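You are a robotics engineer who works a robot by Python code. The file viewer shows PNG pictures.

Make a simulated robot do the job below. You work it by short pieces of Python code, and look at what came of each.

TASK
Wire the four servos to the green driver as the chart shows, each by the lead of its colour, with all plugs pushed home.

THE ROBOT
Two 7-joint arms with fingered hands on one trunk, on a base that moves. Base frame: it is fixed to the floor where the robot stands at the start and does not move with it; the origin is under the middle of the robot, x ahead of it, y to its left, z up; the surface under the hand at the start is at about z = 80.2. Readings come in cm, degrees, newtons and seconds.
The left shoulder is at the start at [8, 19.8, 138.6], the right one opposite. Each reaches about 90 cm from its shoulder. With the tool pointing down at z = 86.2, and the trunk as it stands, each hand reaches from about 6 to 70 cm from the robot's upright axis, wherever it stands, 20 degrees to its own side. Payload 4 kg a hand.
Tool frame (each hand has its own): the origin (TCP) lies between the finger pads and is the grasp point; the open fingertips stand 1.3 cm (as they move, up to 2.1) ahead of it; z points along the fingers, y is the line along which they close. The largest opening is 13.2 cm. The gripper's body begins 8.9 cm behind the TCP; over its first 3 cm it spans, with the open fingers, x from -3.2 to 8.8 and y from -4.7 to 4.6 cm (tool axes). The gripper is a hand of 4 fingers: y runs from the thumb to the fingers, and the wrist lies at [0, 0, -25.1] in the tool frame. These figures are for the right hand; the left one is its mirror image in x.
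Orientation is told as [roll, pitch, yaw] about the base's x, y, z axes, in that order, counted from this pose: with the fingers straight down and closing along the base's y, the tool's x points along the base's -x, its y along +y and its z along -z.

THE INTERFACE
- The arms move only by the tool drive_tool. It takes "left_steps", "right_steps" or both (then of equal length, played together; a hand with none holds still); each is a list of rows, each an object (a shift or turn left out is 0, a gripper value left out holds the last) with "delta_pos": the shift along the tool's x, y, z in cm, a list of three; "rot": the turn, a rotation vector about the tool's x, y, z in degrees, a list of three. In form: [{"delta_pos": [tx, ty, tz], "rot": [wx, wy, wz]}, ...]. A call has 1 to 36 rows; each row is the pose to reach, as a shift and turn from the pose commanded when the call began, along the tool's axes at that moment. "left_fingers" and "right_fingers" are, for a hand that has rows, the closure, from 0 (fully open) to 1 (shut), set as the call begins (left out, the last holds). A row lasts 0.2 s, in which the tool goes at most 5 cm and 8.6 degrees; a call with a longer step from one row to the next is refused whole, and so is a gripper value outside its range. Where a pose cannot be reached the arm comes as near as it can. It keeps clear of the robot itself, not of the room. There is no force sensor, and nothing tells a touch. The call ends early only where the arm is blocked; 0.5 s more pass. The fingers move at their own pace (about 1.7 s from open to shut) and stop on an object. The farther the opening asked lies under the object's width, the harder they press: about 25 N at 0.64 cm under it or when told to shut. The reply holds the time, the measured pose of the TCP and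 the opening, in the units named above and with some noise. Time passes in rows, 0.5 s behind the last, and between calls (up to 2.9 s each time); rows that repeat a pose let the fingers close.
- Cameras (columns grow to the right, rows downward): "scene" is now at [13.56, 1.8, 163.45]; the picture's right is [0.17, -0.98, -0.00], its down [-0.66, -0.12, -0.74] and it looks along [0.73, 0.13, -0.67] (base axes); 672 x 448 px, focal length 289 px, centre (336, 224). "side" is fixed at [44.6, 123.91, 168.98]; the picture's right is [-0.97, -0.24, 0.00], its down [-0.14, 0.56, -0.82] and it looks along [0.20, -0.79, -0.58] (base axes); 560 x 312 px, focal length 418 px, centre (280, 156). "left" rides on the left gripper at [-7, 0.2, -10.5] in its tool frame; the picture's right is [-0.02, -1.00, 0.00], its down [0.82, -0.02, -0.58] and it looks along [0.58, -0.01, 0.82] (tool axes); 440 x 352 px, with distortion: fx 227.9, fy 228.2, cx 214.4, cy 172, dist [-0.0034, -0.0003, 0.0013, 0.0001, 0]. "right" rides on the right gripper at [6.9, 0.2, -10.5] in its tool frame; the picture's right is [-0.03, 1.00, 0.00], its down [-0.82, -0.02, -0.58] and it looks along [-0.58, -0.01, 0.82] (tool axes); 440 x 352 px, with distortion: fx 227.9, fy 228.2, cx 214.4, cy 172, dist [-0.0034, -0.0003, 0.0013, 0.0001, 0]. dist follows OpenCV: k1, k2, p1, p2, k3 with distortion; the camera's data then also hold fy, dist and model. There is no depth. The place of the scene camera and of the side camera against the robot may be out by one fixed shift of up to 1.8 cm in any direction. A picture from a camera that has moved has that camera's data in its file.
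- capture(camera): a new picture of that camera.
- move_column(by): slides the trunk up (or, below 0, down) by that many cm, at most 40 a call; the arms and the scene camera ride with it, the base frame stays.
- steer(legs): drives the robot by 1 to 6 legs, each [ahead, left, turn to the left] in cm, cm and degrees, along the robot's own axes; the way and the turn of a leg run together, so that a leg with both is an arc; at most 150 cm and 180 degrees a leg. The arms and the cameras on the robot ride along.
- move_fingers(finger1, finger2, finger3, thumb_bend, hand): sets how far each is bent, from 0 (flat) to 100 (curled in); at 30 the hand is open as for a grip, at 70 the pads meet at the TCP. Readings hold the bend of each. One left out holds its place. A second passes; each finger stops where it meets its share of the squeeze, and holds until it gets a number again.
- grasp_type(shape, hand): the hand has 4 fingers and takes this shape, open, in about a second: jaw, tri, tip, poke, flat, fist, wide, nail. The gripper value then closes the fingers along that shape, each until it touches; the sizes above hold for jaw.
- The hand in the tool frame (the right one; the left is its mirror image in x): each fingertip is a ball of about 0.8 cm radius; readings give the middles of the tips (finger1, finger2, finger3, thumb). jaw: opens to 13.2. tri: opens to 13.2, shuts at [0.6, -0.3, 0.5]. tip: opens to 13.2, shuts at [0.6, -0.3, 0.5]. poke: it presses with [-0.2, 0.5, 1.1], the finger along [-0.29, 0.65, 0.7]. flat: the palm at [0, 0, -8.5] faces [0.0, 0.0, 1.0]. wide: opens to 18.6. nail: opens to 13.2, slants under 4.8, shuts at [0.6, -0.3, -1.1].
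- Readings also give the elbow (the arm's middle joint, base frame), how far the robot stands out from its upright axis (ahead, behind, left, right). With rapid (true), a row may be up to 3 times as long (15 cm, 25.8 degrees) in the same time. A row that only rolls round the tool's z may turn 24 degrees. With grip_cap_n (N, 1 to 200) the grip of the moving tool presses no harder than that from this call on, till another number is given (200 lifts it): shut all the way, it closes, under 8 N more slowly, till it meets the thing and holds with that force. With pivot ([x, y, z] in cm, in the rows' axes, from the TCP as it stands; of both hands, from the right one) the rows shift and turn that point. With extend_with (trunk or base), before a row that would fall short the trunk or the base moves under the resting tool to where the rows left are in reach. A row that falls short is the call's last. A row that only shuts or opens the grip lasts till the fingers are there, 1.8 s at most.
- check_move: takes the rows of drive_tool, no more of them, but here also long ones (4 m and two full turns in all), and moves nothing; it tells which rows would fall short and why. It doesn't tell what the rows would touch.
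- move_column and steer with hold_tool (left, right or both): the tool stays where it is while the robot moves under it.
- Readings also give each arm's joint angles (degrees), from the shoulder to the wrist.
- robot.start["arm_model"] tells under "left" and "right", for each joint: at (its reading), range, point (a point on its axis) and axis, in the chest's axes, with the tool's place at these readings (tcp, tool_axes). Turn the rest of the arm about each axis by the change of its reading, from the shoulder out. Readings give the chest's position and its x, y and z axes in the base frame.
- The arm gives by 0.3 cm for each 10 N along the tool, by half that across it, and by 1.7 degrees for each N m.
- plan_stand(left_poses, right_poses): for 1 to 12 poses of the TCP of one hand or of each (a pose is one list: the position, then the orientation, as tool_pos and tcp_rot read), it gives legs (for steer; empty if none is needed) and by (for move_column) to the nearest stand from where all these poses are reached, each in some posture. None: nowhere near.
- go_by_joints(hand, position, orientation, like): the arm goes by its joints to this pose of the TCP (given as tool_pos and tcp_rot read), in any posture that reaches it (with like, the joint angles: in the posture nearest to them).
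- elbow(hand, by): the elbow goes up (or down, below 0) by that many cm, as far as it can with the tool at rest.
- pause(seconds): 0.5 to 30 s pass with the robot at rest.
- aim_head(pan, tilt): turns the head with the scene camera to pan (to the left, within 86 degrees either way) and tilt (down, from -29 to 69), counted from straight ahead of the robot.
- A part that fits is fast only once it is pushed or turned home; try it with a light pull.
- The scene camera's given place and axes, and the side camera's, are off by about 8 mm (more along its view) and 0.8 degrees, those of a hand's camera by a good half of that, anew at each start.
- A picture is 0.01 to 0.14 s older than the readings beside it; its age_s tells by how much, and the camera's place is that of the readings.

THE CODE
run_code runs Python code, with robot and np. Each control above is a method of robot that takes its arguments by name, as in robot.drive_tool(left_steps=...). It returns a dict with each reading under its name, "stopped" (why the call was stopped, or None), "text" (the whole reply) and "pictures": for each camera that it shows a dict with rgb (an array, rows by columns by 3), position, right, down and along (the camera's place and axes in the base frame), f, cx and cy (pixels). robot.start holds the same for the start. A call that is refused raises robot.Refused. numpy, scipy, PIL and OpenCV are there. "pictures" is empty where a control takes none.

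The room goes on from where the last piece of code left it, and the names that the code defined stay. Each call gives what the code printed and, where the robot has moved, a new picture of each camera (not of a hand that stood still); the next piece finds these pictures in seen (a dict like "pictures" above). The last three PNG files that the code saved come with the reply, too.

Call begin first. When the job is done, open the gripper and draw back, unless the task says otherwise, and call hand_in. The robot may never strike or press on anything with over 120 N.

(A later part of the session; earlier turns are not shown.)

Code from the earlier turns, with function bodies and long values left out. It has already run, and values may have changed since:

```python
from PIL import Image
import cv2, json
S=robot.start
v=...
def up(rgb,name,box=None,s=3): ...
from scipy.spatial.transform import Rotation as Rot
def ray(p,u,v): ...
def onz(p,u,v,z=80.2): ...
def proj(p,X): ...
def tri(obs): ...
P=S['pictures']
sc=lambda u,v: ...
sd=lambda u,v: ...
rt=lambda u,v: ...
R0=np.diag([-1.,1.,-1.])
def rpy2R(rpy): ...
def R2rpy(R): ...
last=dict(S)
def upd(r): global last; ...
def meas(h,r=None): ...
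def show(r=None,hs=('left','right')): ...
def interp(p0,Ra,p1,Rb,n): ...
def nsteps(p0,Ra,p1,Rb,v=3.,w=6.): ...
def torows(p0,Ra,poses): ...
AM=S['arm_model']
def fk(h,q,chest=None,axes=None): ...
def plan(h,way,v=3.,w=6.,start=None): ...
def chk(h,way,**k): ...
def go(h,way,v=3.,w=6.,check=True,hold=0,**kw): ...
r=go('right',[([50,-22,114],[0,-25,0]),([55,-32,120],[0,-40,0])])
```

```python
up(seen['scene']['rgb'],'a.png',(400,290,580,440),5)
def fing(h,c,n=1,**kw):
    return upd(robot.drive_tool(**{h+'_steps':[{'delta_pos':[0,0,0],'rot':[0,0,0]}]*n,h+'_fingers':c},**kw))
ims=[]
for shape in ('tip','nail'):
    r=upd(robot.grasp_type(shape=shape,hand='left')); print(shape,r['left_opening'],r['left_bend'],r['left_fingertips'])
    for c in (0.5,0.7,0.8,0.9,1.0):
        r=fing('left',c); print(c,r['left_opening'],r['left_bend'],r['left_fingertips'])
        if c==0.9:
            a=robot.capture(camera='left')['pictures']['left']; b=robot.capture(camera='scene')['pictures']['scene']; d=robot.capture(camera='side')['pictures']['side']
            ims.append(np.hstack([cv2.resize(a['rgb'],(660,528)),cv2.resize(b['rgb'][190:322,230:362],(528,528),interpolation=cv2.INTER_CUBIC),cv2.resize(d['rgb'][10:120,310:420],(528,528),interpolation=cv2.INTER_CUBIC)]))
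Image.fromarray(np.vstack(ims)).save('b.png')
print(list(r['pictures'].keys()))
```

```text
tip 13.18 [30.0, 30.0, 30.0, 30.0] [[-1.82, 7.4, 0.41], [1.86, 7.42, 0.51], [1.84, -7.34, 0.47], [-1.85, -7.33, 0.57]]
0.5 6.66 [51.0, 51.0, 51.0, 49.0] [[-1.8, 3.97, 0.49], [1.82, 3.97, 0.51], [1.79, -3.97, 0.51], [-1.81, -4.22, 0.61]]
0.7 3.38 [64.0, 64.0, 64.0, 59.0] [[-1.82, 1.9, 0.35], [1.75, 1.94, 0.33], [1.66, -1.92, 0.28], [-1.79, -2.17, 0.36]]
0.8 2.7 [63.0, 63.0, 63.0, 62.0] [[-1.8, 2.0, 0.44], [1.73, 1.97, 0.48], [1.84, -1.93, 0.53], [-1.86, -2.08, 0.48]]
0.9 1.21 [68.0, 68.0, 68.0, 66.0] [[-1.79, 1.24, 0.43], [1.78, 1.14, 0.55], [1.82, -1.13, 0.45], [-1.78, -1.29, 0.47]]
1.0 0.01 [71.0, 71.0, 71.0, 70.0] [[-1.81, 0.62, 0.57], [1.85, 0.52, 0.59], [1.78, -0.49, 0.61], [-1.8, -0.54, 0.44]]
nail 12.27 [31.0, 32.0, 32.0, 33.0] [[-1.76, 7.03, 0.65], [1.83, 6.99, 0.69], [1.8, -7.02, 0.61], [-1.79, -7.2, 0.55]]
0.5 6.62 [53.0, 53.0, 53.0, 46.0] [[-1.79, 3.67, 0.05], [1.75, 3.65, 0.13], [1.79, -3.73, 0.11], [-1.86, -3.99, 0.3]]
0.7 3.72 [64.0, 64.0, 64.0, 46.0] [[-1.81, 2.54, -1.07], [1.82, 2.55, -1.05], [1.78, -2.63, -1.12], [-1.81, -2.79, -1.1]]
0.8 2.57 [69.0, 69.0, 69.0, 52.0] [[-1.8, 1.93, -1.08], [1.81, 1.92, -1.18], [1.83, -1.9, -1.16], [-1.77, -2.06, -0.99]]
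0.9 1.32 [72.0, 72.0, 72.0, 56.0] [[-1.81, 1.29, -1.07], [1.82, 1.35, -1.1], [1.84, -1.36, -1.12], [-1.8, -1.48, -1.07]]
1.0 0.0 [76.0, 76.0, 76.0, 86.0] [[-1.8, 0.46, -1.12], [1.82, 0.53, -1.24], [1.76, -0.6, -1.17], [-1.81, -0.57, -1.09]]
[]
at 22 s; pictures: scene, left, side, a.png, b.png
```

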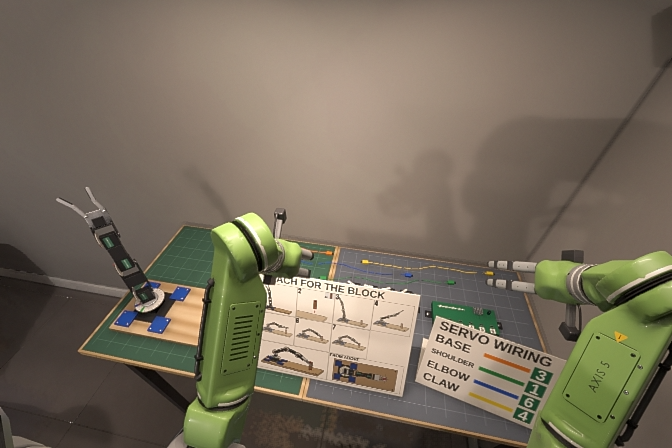

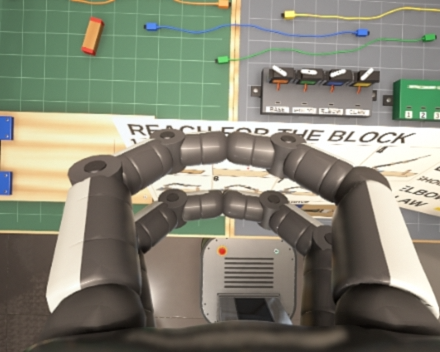

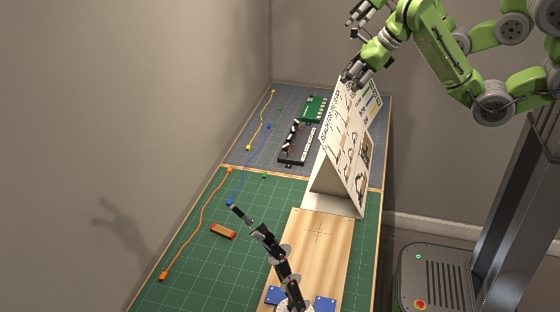

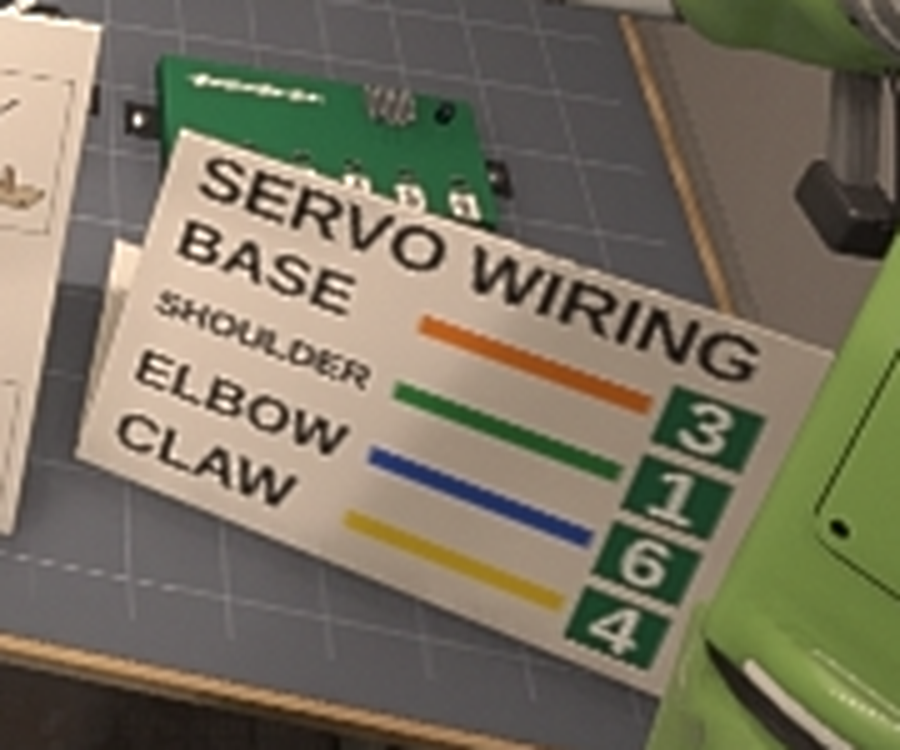

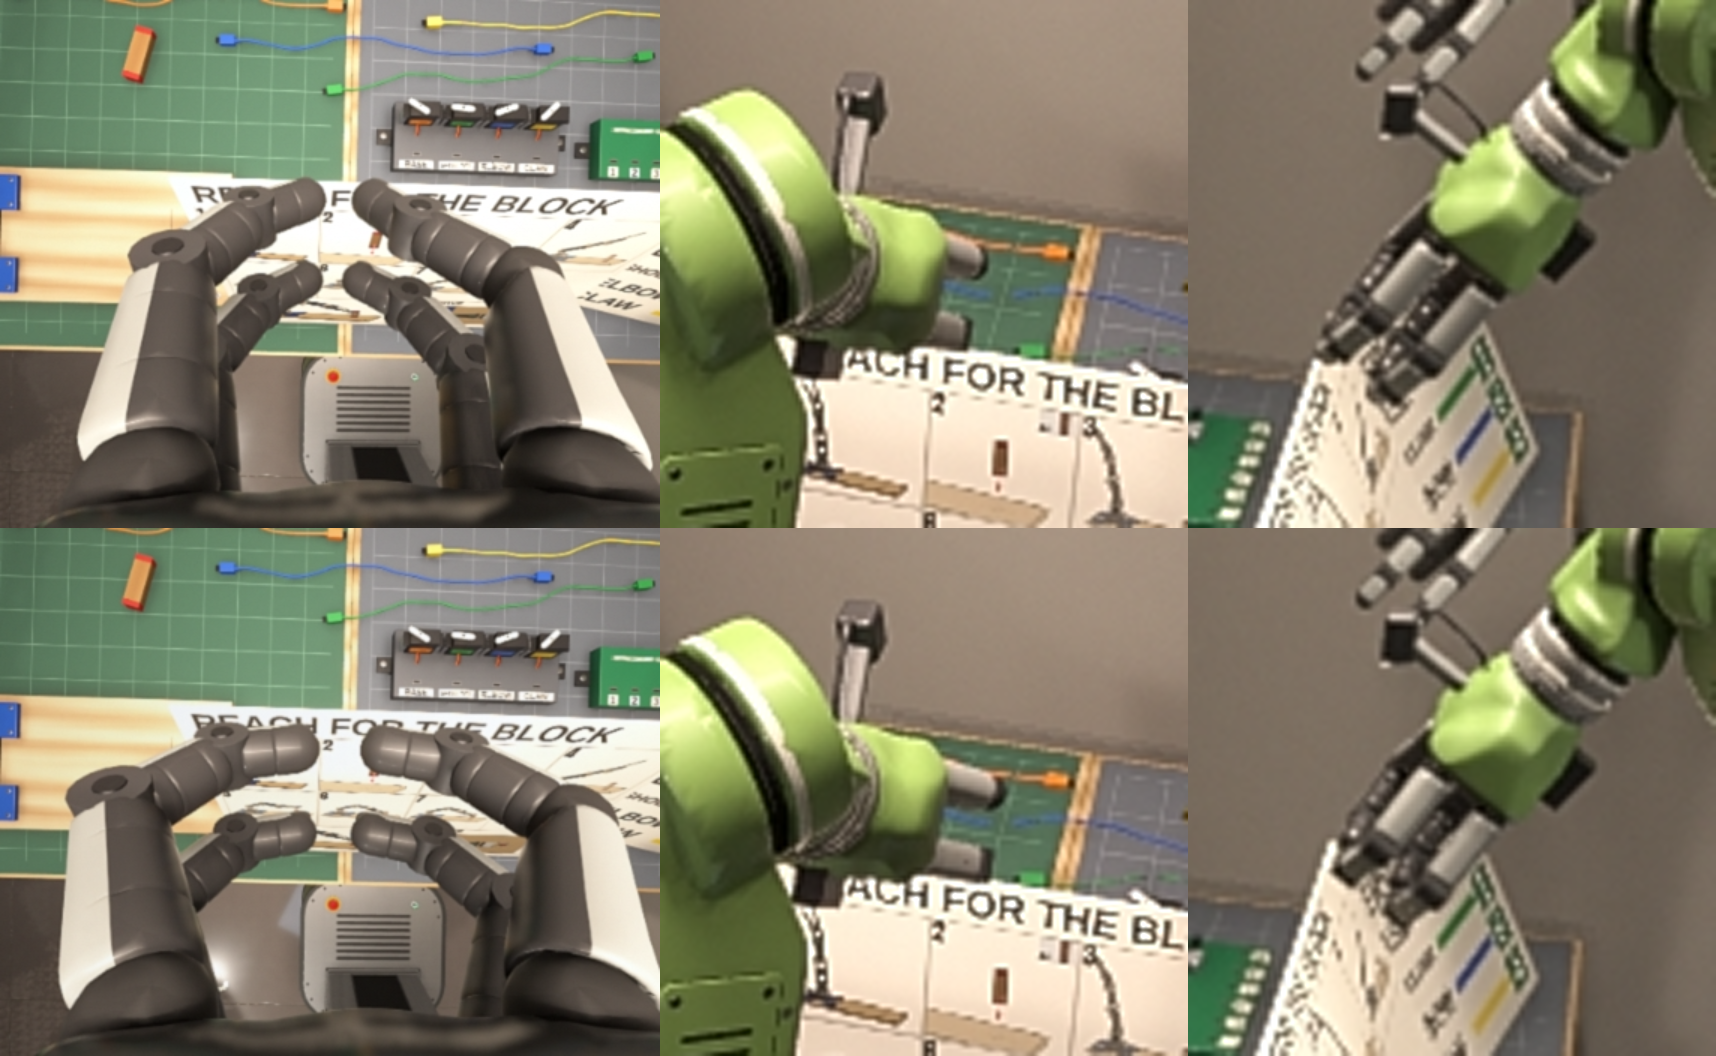

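```python
r=upd(robot.grasp_type(shape='jaw',hand='left')); r=fing('left',0.0)
A=[]
for i in range(8):
    r=robot.capture(camera='left'); A.append(r['left_tool_pos']+r['left_tcp_rot']+r['right_tool_pos']+r['right_tcp_rot']+[r['time']]+list(r['pictures']['left']['position']))
upd(r); print(np.array(A))
VIEWS=[]
def snap(cam,tag='',n=1):
    rs=[robot.capture(camera=cam) for i in range(n)]; r=upd(rs[-1])
    p=dict(r['pictures'][cam]); p['rgb']=np.mean([x['pictures'][cam]['rgb'].astype(np.float32) for x in rs],0)
    p['cam']=cam;p['tag']=tag
    for h in ('left','right'):
        p[h+'_p']=np.mean([x[h+'_tool_pos'] for x in rs],0); p[h+'_R']=Rot.from_matrix([rpy2R(x[h+'_tcp_rot']) for x in rs]).mean().as_matrix()
        p[h+'_tips']=np.mean([x[h+'_fingertips'] for x in rs],0)
    p['id']=len(VIEWS); VIEWS.append(p); return p
r=go('left',[([64,10,119],[0,-35,0]),([71,0,114],[0,-35,0])]); show()
v=snap('left','srv_hi',3); up(v['rgb'],'a.png',None,3)
```

```text
Traceback (most recent call last):
  File "code7", line 5, in <module>
    r=robot.capture(camera='left'); A.append(r['left_tool_pos']+r['left_tcp_rot']+r['right_tool_pos']+r['right_tcp_rot']+[r['time']]+list(r['pictures']['left']['position']))
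                                             ~^^^^^^^^^^^^^^^^^
KeyError: 'left_tool_pos'
at 24 s; pictures: scene, left, side
```

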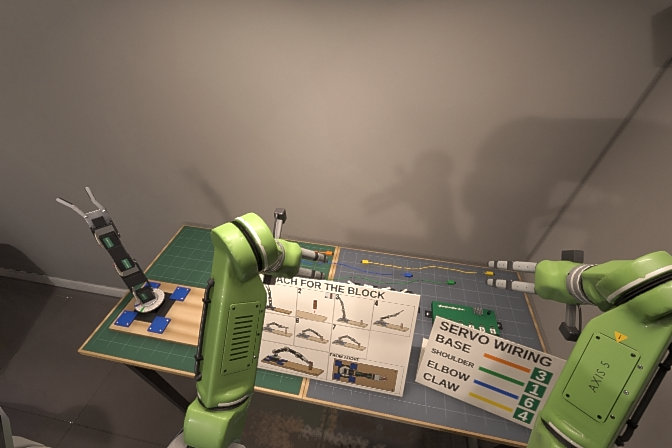

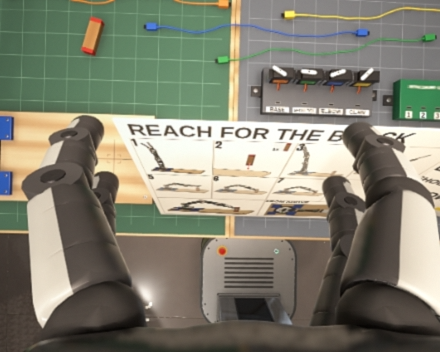

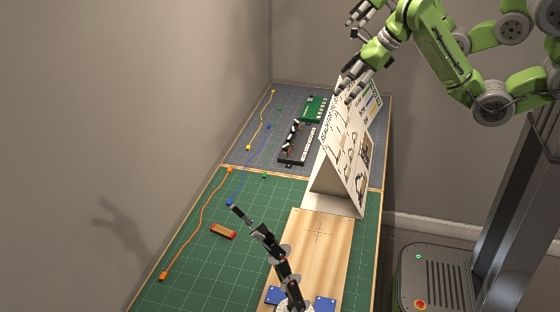

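```python
r=robot.capture(camera='left'); print(r.keys(), r['text'])
A=[]
for i in range(8):
    r=upd(robot.pause(seconds=0.5)); c=robot.capture(camera='left')['pictures']['left']
    A.append(r['left_tool_pos']+r['left_tcp_rot']+r['right_tool_pos']+r['right_tcp_rot']+[r['time']]+list(c['position'])+list(np.array(c['along'])*100))
print(np.array(A)); print(r['left_fingertips'])
```

```text
dict_keys(['stopped', 'text', 'taken', 'pictures']) taken
[[ 51.85  17.83 118.07   0.1  -34.8   -0.3   54.95 -31.91 119.94   0.1  -40.    -0.1   24.5   51.58  18.13 130.7   -0.87  -1.38 -99.99]
 [ 51.85  17.83 118.07   0.1  -34.8   -0.3   54.95 -31.91 119.94   0.1  -40.    -0.1   25.1   51.58  18.13 130.7   -0.87  -1.38 -99.99]
 [ 51.85  17.83 118.07   0.1  -34.8   -0.3   54.95 -31.91 119.94   0.1  -40.    -0.1   25.6   51.58  18.13 130.7   -0.87  -1.38 -99.99]
 [ 51.85  17.83 118.07   0.1  -34.8   -0.3   54.95 -31.91 119.94   0.1  -40.    -0.1   26.1   51.58  18.13 130.71  -0.87  -1.38 -99.99]
 [ 51.85  17.83 118.07   0.1  -34.8   -0.3   54.95 -31.91 119.94   0.1  -40.    -0.1   26.6   51.58  18.13 130.71  -0.87  -1.38 -99.99]
 [ 51.85  17.83 118.07   0.1  -34.8   -0.3   54.95 -31.91 119.94   0.1  -40.    -0.1   27.1   51.58  18.13 130.7   -0.87  -1.37 -99.99]
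 [ 51.85  17.83 118.07   0.1  -34.8   -0.3   54.95 -31.91 119.94   0.1  -40.    -0.1   27.6   51.58  18.13 130.7   -0.87  -1.38 -99.99]
 [ 51.85  17.83 118.07   0.1  -34.8   -0.3   54.95 -31.91 119.94   0.1  -40.    -0.1   28.1   51.58  18.13 130.7   -0.88  -1.37 -99.99]]
[[-1.78, 7.41, 0.57], [1.78, 7.35, 0.6], [1.84, -7.33, 0.58], [-1.78, -7.36, 0.62]]
at 28 s; pictures: scene, side
```

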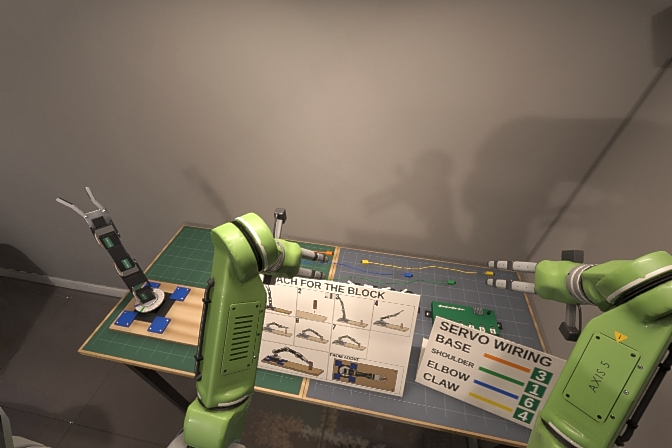

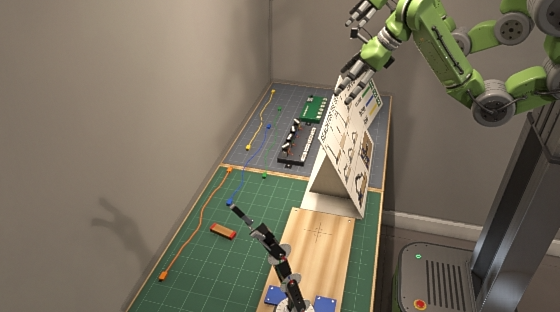

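```python
VIEWS=[]
def snap(cam,tag='',n=2):
    rs=[robot.capture(camera=cam)['pictures'][cam] for i in range(n)]
    p=dict(rs[-1]); p['rgb']=np.mean([x['rgb'].astype(np.float32) for x in rs],0)
    p['cam']=cam;p['tag']=tag
    for h in ('left','right'):
        p[h+'_p'],p[h+'_R']=meas(h); p[h+'_tips']=np.array(last[h+'_fingertips'])
    p['id']=len(VIEWS); VIEWS.append(p); return p
r=go('left',[([64,10,119],[0,-35,0]),([71,0,114],[0,-35,0])],hold=2); show()
v=snap('left','srv_hi',3); up(v['rgb'],'a.png',None,3)
```

```text
t 31.6 stopped None base [0.12, 0.05, 0.1] chest [0.38, -0.13, 143.01]
  left [70.86, 0.48, 114.47] [0.1, -35.3, 0.4] open 13.18 elb [29.4, 10.95, 123.38] q [-21.9, 23.8, 39.2, 56.4, 134.6, 104.1, -103.3]
  right [54.9, -32.02, 119.95] [0.2, -40.0, -0.1] open 13.2 elb [18.08, -23.92, 117.43] q [21.8, -12.3, 58.9, 95.2, 147.3, 130.0, 29.3]
at 32 s; pictures: scene, left, side, a.png
```

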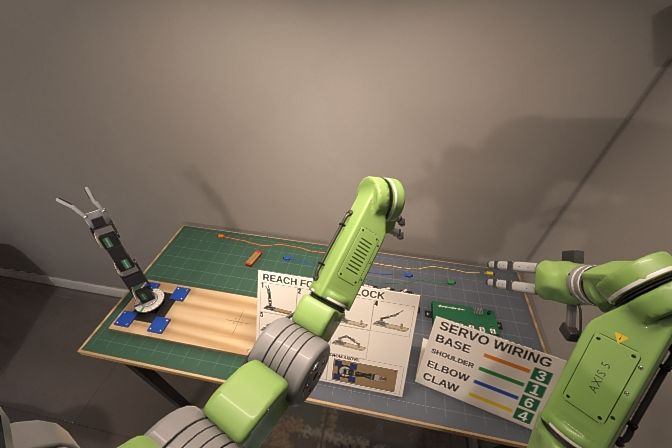

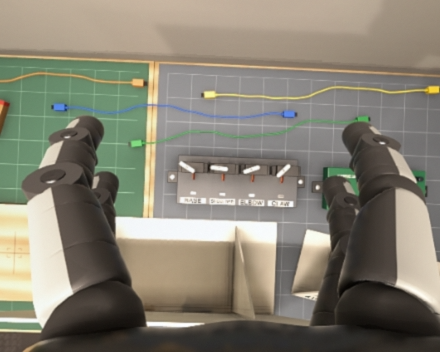

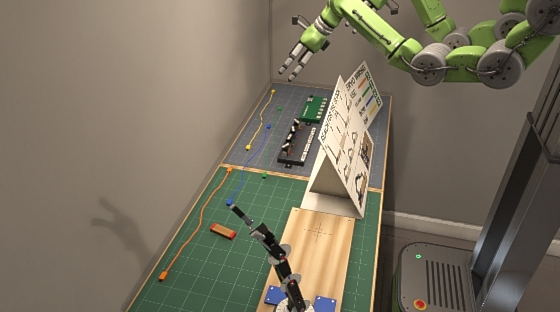

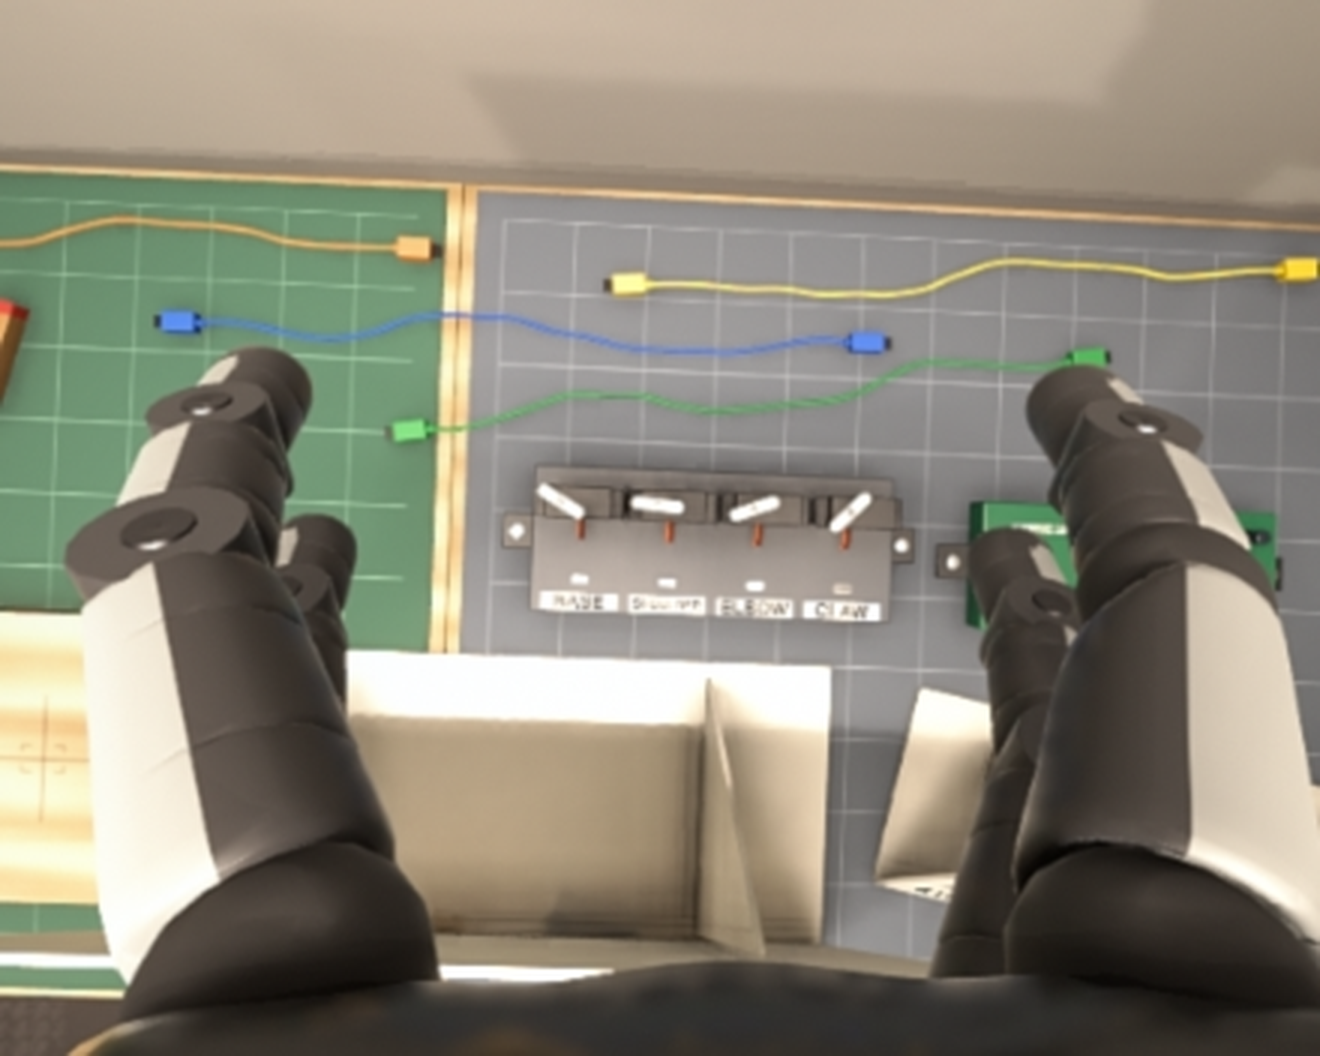

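```python
print(chk('left',[([70,-14,114],[0,-35,-25])]))
r=go('left',[([68,-14,114],[0,-35,-25])],hold=2); show(hs=['left'])
v1=snap('left','b',3)
r=go('left',[([66,-6,112],[0,-15,0])],hold=2); show(hs=['left'])
v2=snap('left','c',3)
r=go('left',[([72,14,113],[0,-25,20])],hold=2); show(hs=['left'])
v3=snap('left','d',3)
up(v1['rgb'],'a.png',None,3);up(v2['rgb'],'b.png',None,3);up(v3['rgb'],'c.png',None,3)
```

```text
every row is in reach
t 33.3 stopped None base [0.12, 0.05, 0.1] chest [0.4, -0.15, 143.01]
  left [67.94, -13.86, 113.94] [0.1, -35.0, -25.1] open 13.18 elb [29.64, 6.92, 124.59] q [-30.5, 29.7, 35.0, 51.4, 147.3, 97.2, -114.7]
t 35.0 stopped None base [0.12, 0.05, 0.1] chest [0.46, -0.19, 143.09]
  left [66.24, -6.43, 111.87] [-0.3, -14.8, -0.1] open 13.18 elb [32.67, 7.43, 129.15] q [-26.6, 39.6, 34.3, 36.9, 132.7, 120.1, -106.0]
t 37.4 stopped None base [0.12, 0.05, 0.1] chest [0.43, -0.15, 143.09]
  left [71.85, 14.08, 113.01] [0.3, -24.9, 19.5] open 13.18 elb [33.36, 15.5, 126.08] q [-9.8, 30.0, 39.2, 46.7, 129.6, 115.0, -101.8]
at 37 s; pictures: scene, left, side, a.png, b.png, c.png
```

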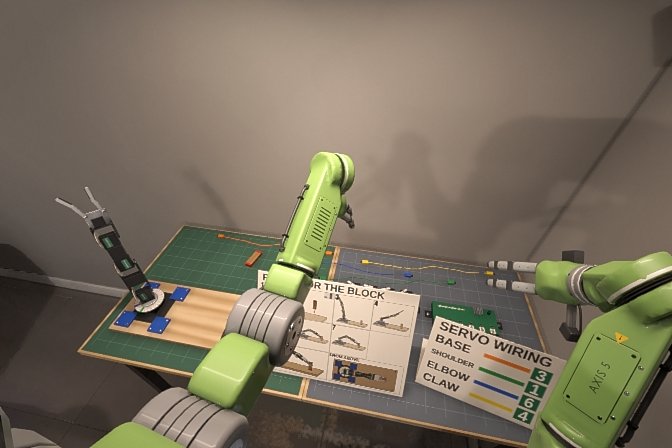

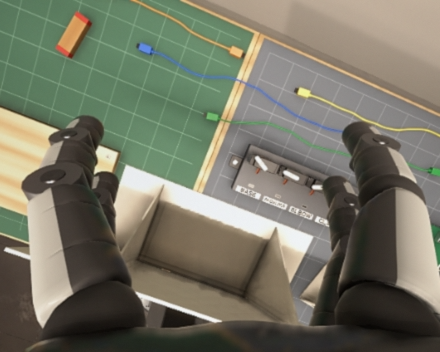

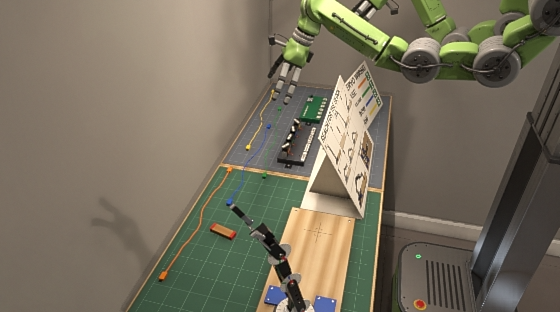

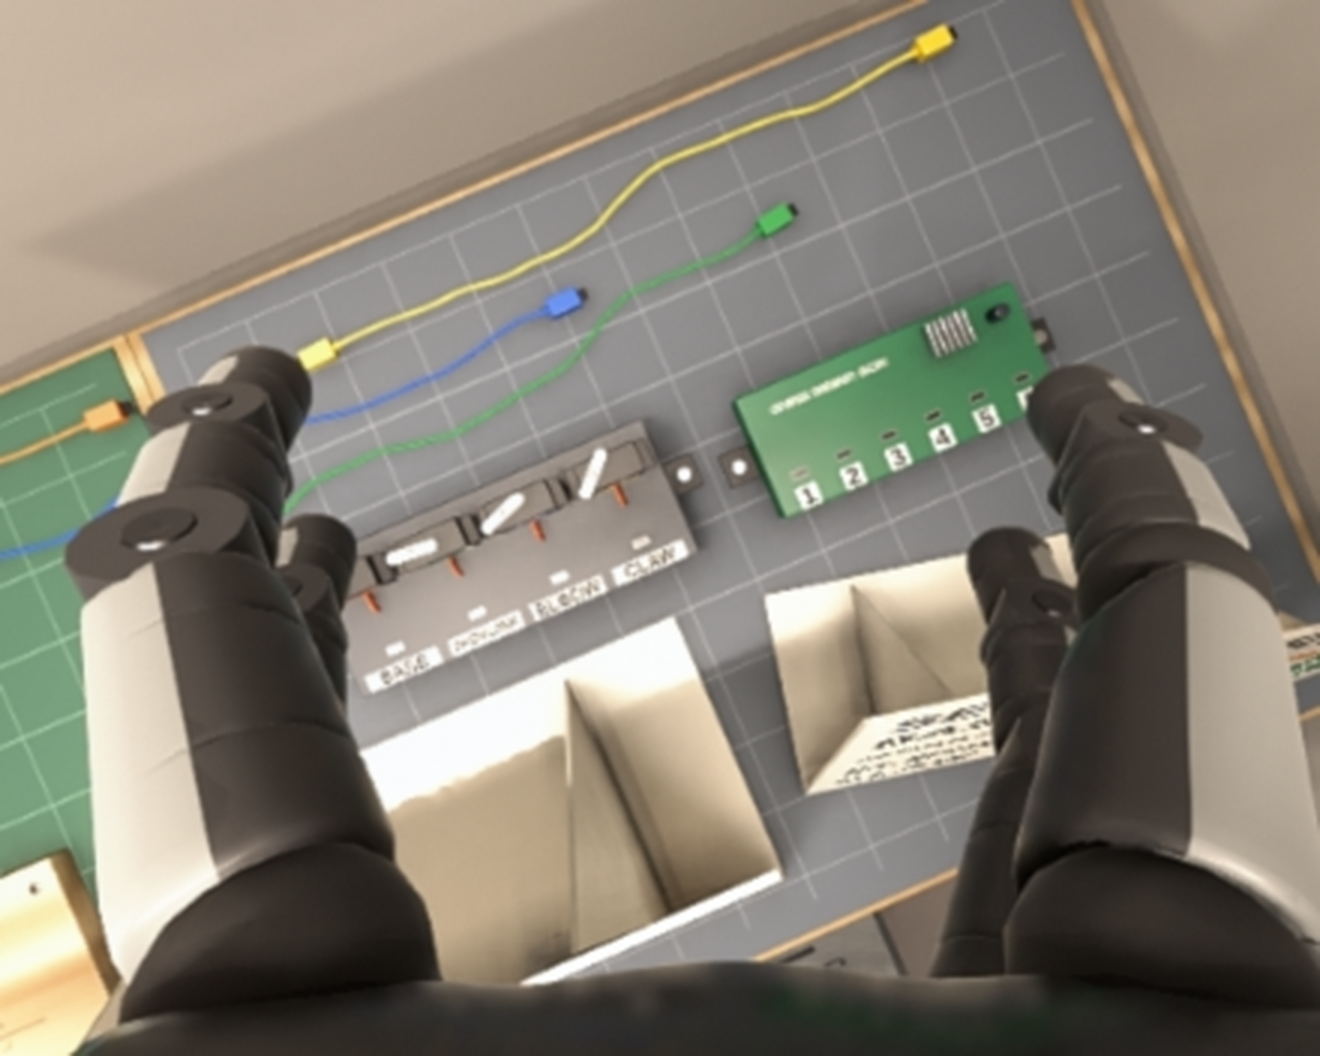

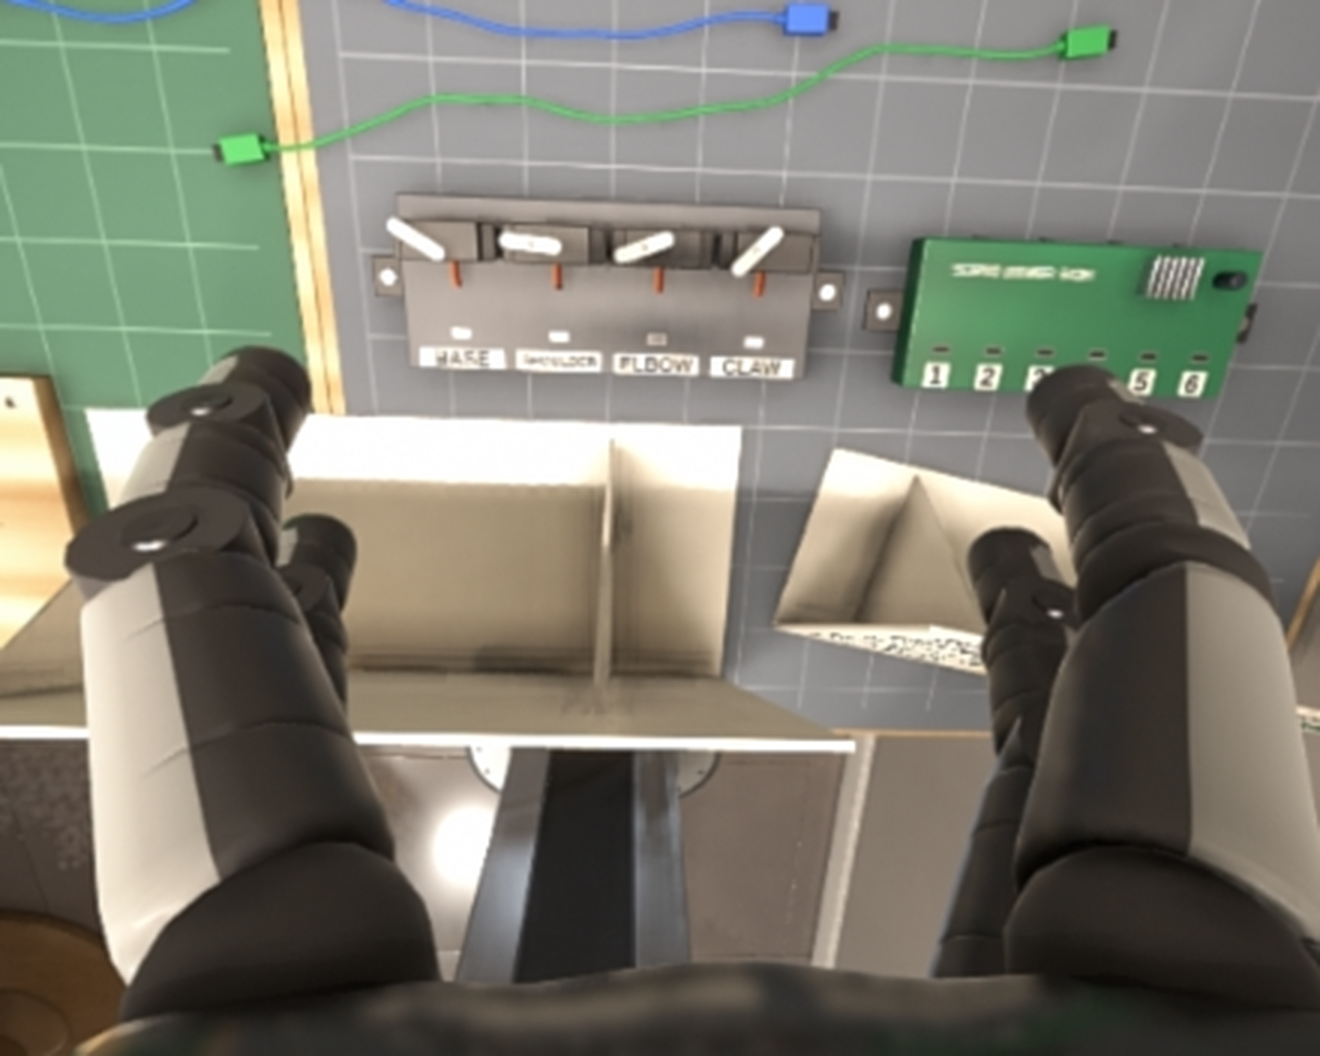

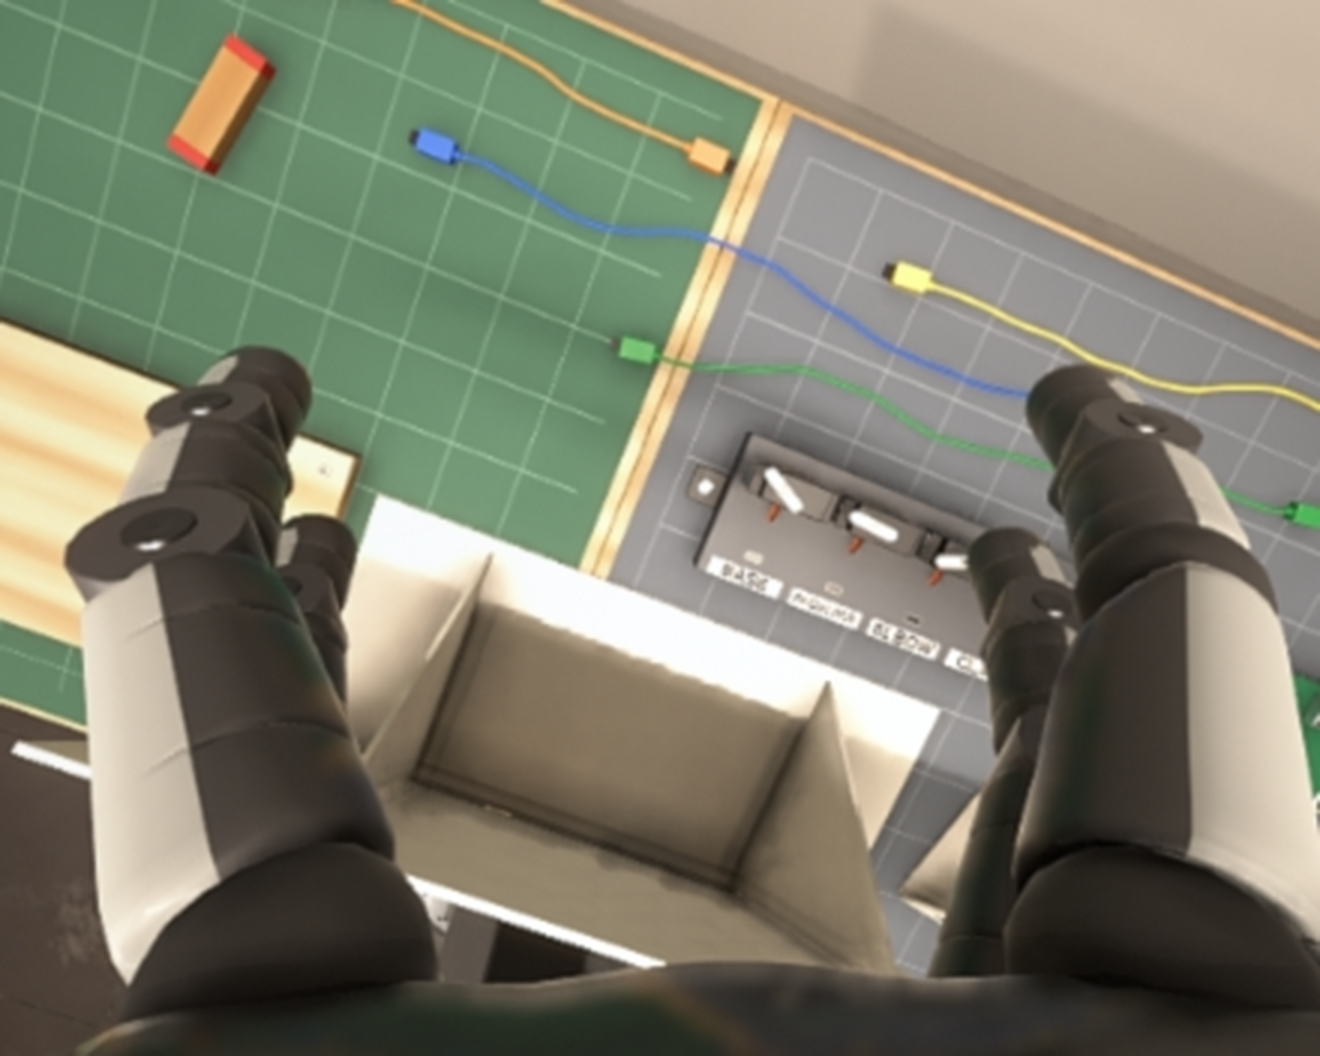

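```python
V=lambda i,u,v:(VIEWS[i],(u+.5)/3-.5,(v+.5)/3-.5)
pts={
'chartTR':[V(1,779,877),V(2,853,748),sc(998,349),sd(840,142)],
'chartTL':[V(3,15,748),sd(755,393)],
'chartBaseBR':[V(0,829,667),V(1,674,619),V(2,740,427),V(3,939,711)],
'c2TL':[V(0,877,877),V(1,808,792),V(2,776,626),V(3,903,890)],
'c2baseBL':[V(0,921,689),V(1,765,596),V(2,836,450)],
'screwSL':[V(0,516,531),V(2,388,276),V(3,705,486)],
'screwSR':[V(0,901,545),V(1,684,474),V(2,827,292)],
'screwDL':[V(0,952,562),V(1,739,467),V(2,883,311)],
'sBASE':[V(0,579,579),V(1,395,648),V(2,461,332),V(3,753,557)],
'sSH':[V(0,667,582),V(1,477,612),V(2,559,336),V(3,833,588)],
'sEL':[V(0,755,585),V(1,559,577),V(2,656,339),V(3,913,619)],
'sCL':[V(0,842,588),V(1,640,542),V(2,754,342)],
'd1':[V(1,799,473),V(2,941,350)],
'd3':[V(1,889,435),V(2,1045,353)],
'd4':[V(1,933,415),V(2,1097,354)],
'd6':[V(1,1022,378),V(2,1199,358)],
'hornB':[V(0,561,501),V(2,415,239),V(3,784,490)],
'hornC':[V(0,850,513),V(1,593,473),V(2,757,251)],
'grL':[V(0,408,430),V(2,241,150),V(3,635,351)],
'grR':[V(0,1089,357),V(1,776,219),V(2,1086,43)],
'blL':[V(0,179,321),V(3,436,145)],
'blR':[V(0,866,343),V(1,565,303),V(2,806,19)],
'yeL':[V(0,628,284),V(1,316,355),V(3,911,277)],
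'yeR':[V(0,1298,269),V(1,934,41)],
'orR':[V(0,413,247),V(1,106,415),V(3,709,156)],
'tabMid':[V(0,463,184),V(1,123,336),V(3,775,97)],
'wallshadowR':[V(0,1180,202),V(1,1235,60)],
}
for k,o in pts.items(): print(k,*tri(o))
```

```text
chartTR [ 57.06 -12.43 107.65] [[-7.9, 2.8], [-2.2, 2.2], [4.4, 0.9], [-0.9, 0.4]]
chartTL [ 57.5   28.25 107.06] [[-0.3, 1.8], [-0.5, 0.3]]
chartBaseBR [ 60.32 -13.12  79.8 ] [[-0.1, 0.9], [-0.3, -0.5], [0.2, -0.2], [0.1, -0.1]]
c2TL [ 45.97 -16.74  80.04] [[-0.3, 1.0], [-0.5, -1.1], [0.3, -1.3], [-0.3, 1.5]]
c2baseBL [ 59.17 -19.38  80.41] [[0.1, 0.6], [0.0, 0.2], [0.0, -0.8]]
screwSL [69.33  8.7  80.34] [[-0.1, 0.2], [0.1, -0.6], [-0.1, 0.3]]
screwSR [ 68.97 -17.71  80.4 ] [[-0.1, 0.7], [-0.1, 0.0], [0.2, -0.8]]
screwDL [ 67.91 -21.33  80.25] [[-0.1, 0.6], [-0.1, -0.0], [0.2, -0.7]]
sBASE [66.26  4.21 81.82] [[-0.1, 0.4], [-0.1, -0.3], [0.1, -0.4], [-0.1, 0.3]]
sSH [66.19 -1.59 81.76] [[-0.3, 0.5], [0.0, -0.1], [0.1, -0.8], [-0.0, 0.3]]
sEL [66.14 -7.41 81.88] [[-0.3, 0.5], [-0.1, -0.2], [0.3, -0.8], [-0.1, 0.4]]
sCL [ 66.09 -13.16  82.22] [[0.0, 0.7], [-0.1, -0.2], [-0.0, -0.6]]
d1 [ 65.87 -24.33  82.49] [[0.0, 0.5], [0.3, -0.5]]
d3 [ 65.76 -30.89  82.  ] [[0.0, 0.4], [0.2, -0.4]]
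d4 [ 65.78 -34.07  82.01] [[0.0, 0.5], [0.3, -0.5]]
d6 [ 65.63 -40.69  81.64] [[0.0, 0.4], [0.3, -0.4]]
hornB [71.3   5.11 86.17] [[-0.4, 0.3], [0.3, -0.8], [-0.1, 0.4]]
hornC [ 71.04 -12.3   86.2 ] [[0.0, 0.4], [0.0, 0.0], [0.0, -0.5]]
grL [75.89 16.14 80.54] [[-0.1, 0.6], [-0.1, -0.8], [0.0, 0.0]]
grR [ 82.23 -30.42  80.39] [[-0.4, 1.1], [-0.0, 0.0], [0.7, -1.6]]
blL [82.98 31.82 80.44] [[0.0, -0.0], [-0.0, 0.0]]
blR [ 82.89 -15.06  80.02] [[-0.1, 0.6], [0.0, -0.1], [0.0, -0.7]]
yeL [86.3   1.56 80.58] [[-0.3, 0.3], [-0.1, -0.6], [-0.1, 0.3]]
yeR [ 89.3  -45.62  79.87] [[-0.0, 0.1], [0.0, -0.0]]
orR [88.37 16.11 80.41] [[0.4, 0.6], [-0.6, -0.5], [-0.3, -0.0]]
tabMid [93.38 13.45 79.21] [[-1.0, 0.5], [0.3, -0.8], [0.4, 0.3]]
wallshadowR [ 58.49  21.19 155.68] [[-18.9, 16.3], [14.1, -21.2]]
at 37 s; pictures: none, as the robot has not moved
```

```python
# small chart corners
sc2=dict(P['scene']); sc2['position']=np.array(seen['scene']['position']); 
for k in ('right','down','along'): sc2[k]=seen['scene'][k]
r2=dict(P['right']); r2['position']=P['right']['position']+np.array([-0.04,-0.07,4.5])
print('c2 TL',tri([rt(665,658),(r2,881/4,742/4),(sc2,400+183/5,290+130/5)]))
print('c2 TR',tri([sc(1398,524),(sc2,380+940/5,220+703/5),sd(950,105)]))
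print('c2 FL',onz(sc2,400+77/5,290+457/5), 'FR',onz(*sd(1012,257)))
print('gusset top',tri([V(0,763,955),V(2,601,708)]), tri([V(0,708,679),V(1,568,681),V(2,611,438),V(3,828,682)]))
print('wall corner',onz(*V(1,1075,0)),onz(*V(1,1320,580)))
print('model arm tip',tri([sc(15,92),sd(410,665)]),tri([sc(265,385),sd(665,1085)]))
up(seen['side']['rgb'],'a.png',(240,0,560,312),4)
```

```text
c2 TL (array([ 59.41, -18.31,  96.12]), [[0.0, -2.7], [1.1, 2.8], [0.5, 0.4]])
c2 TR (array([ 49.87, -45.53,  99.6 ]), [[-0.4, 3.9], [-1.5, 3.6], [-2.8, -2.9]])
c2 FL [ 47.68 -15.03  80.2 ] FR [ 39.73 -48.1   80.2 ]
gusset top (array([ 53.34,  -4.9 , 100.27]), [[0.4, 1.2], [-0.3, -1.1]]) (array([59.4 , -4.74, 79.8 ]), [[-0.1, 0.4], [-0.5, -0.4], [0.6, -0.1], [-0.3, 0.2]])
wall corner [ 87.9  -55.52  80.2 ] [ 44.58 -55.04  80.2 ]
model arm tip (array([ 60.73,  80.42, 125.01]), [[5.7, -9.6], [13.0, 11.5]]) (array([53.77, 69.11, 87.26]), [[1.8, -2.3], [3.0, 2.0]])
at 37 s; pictures: a.png
```

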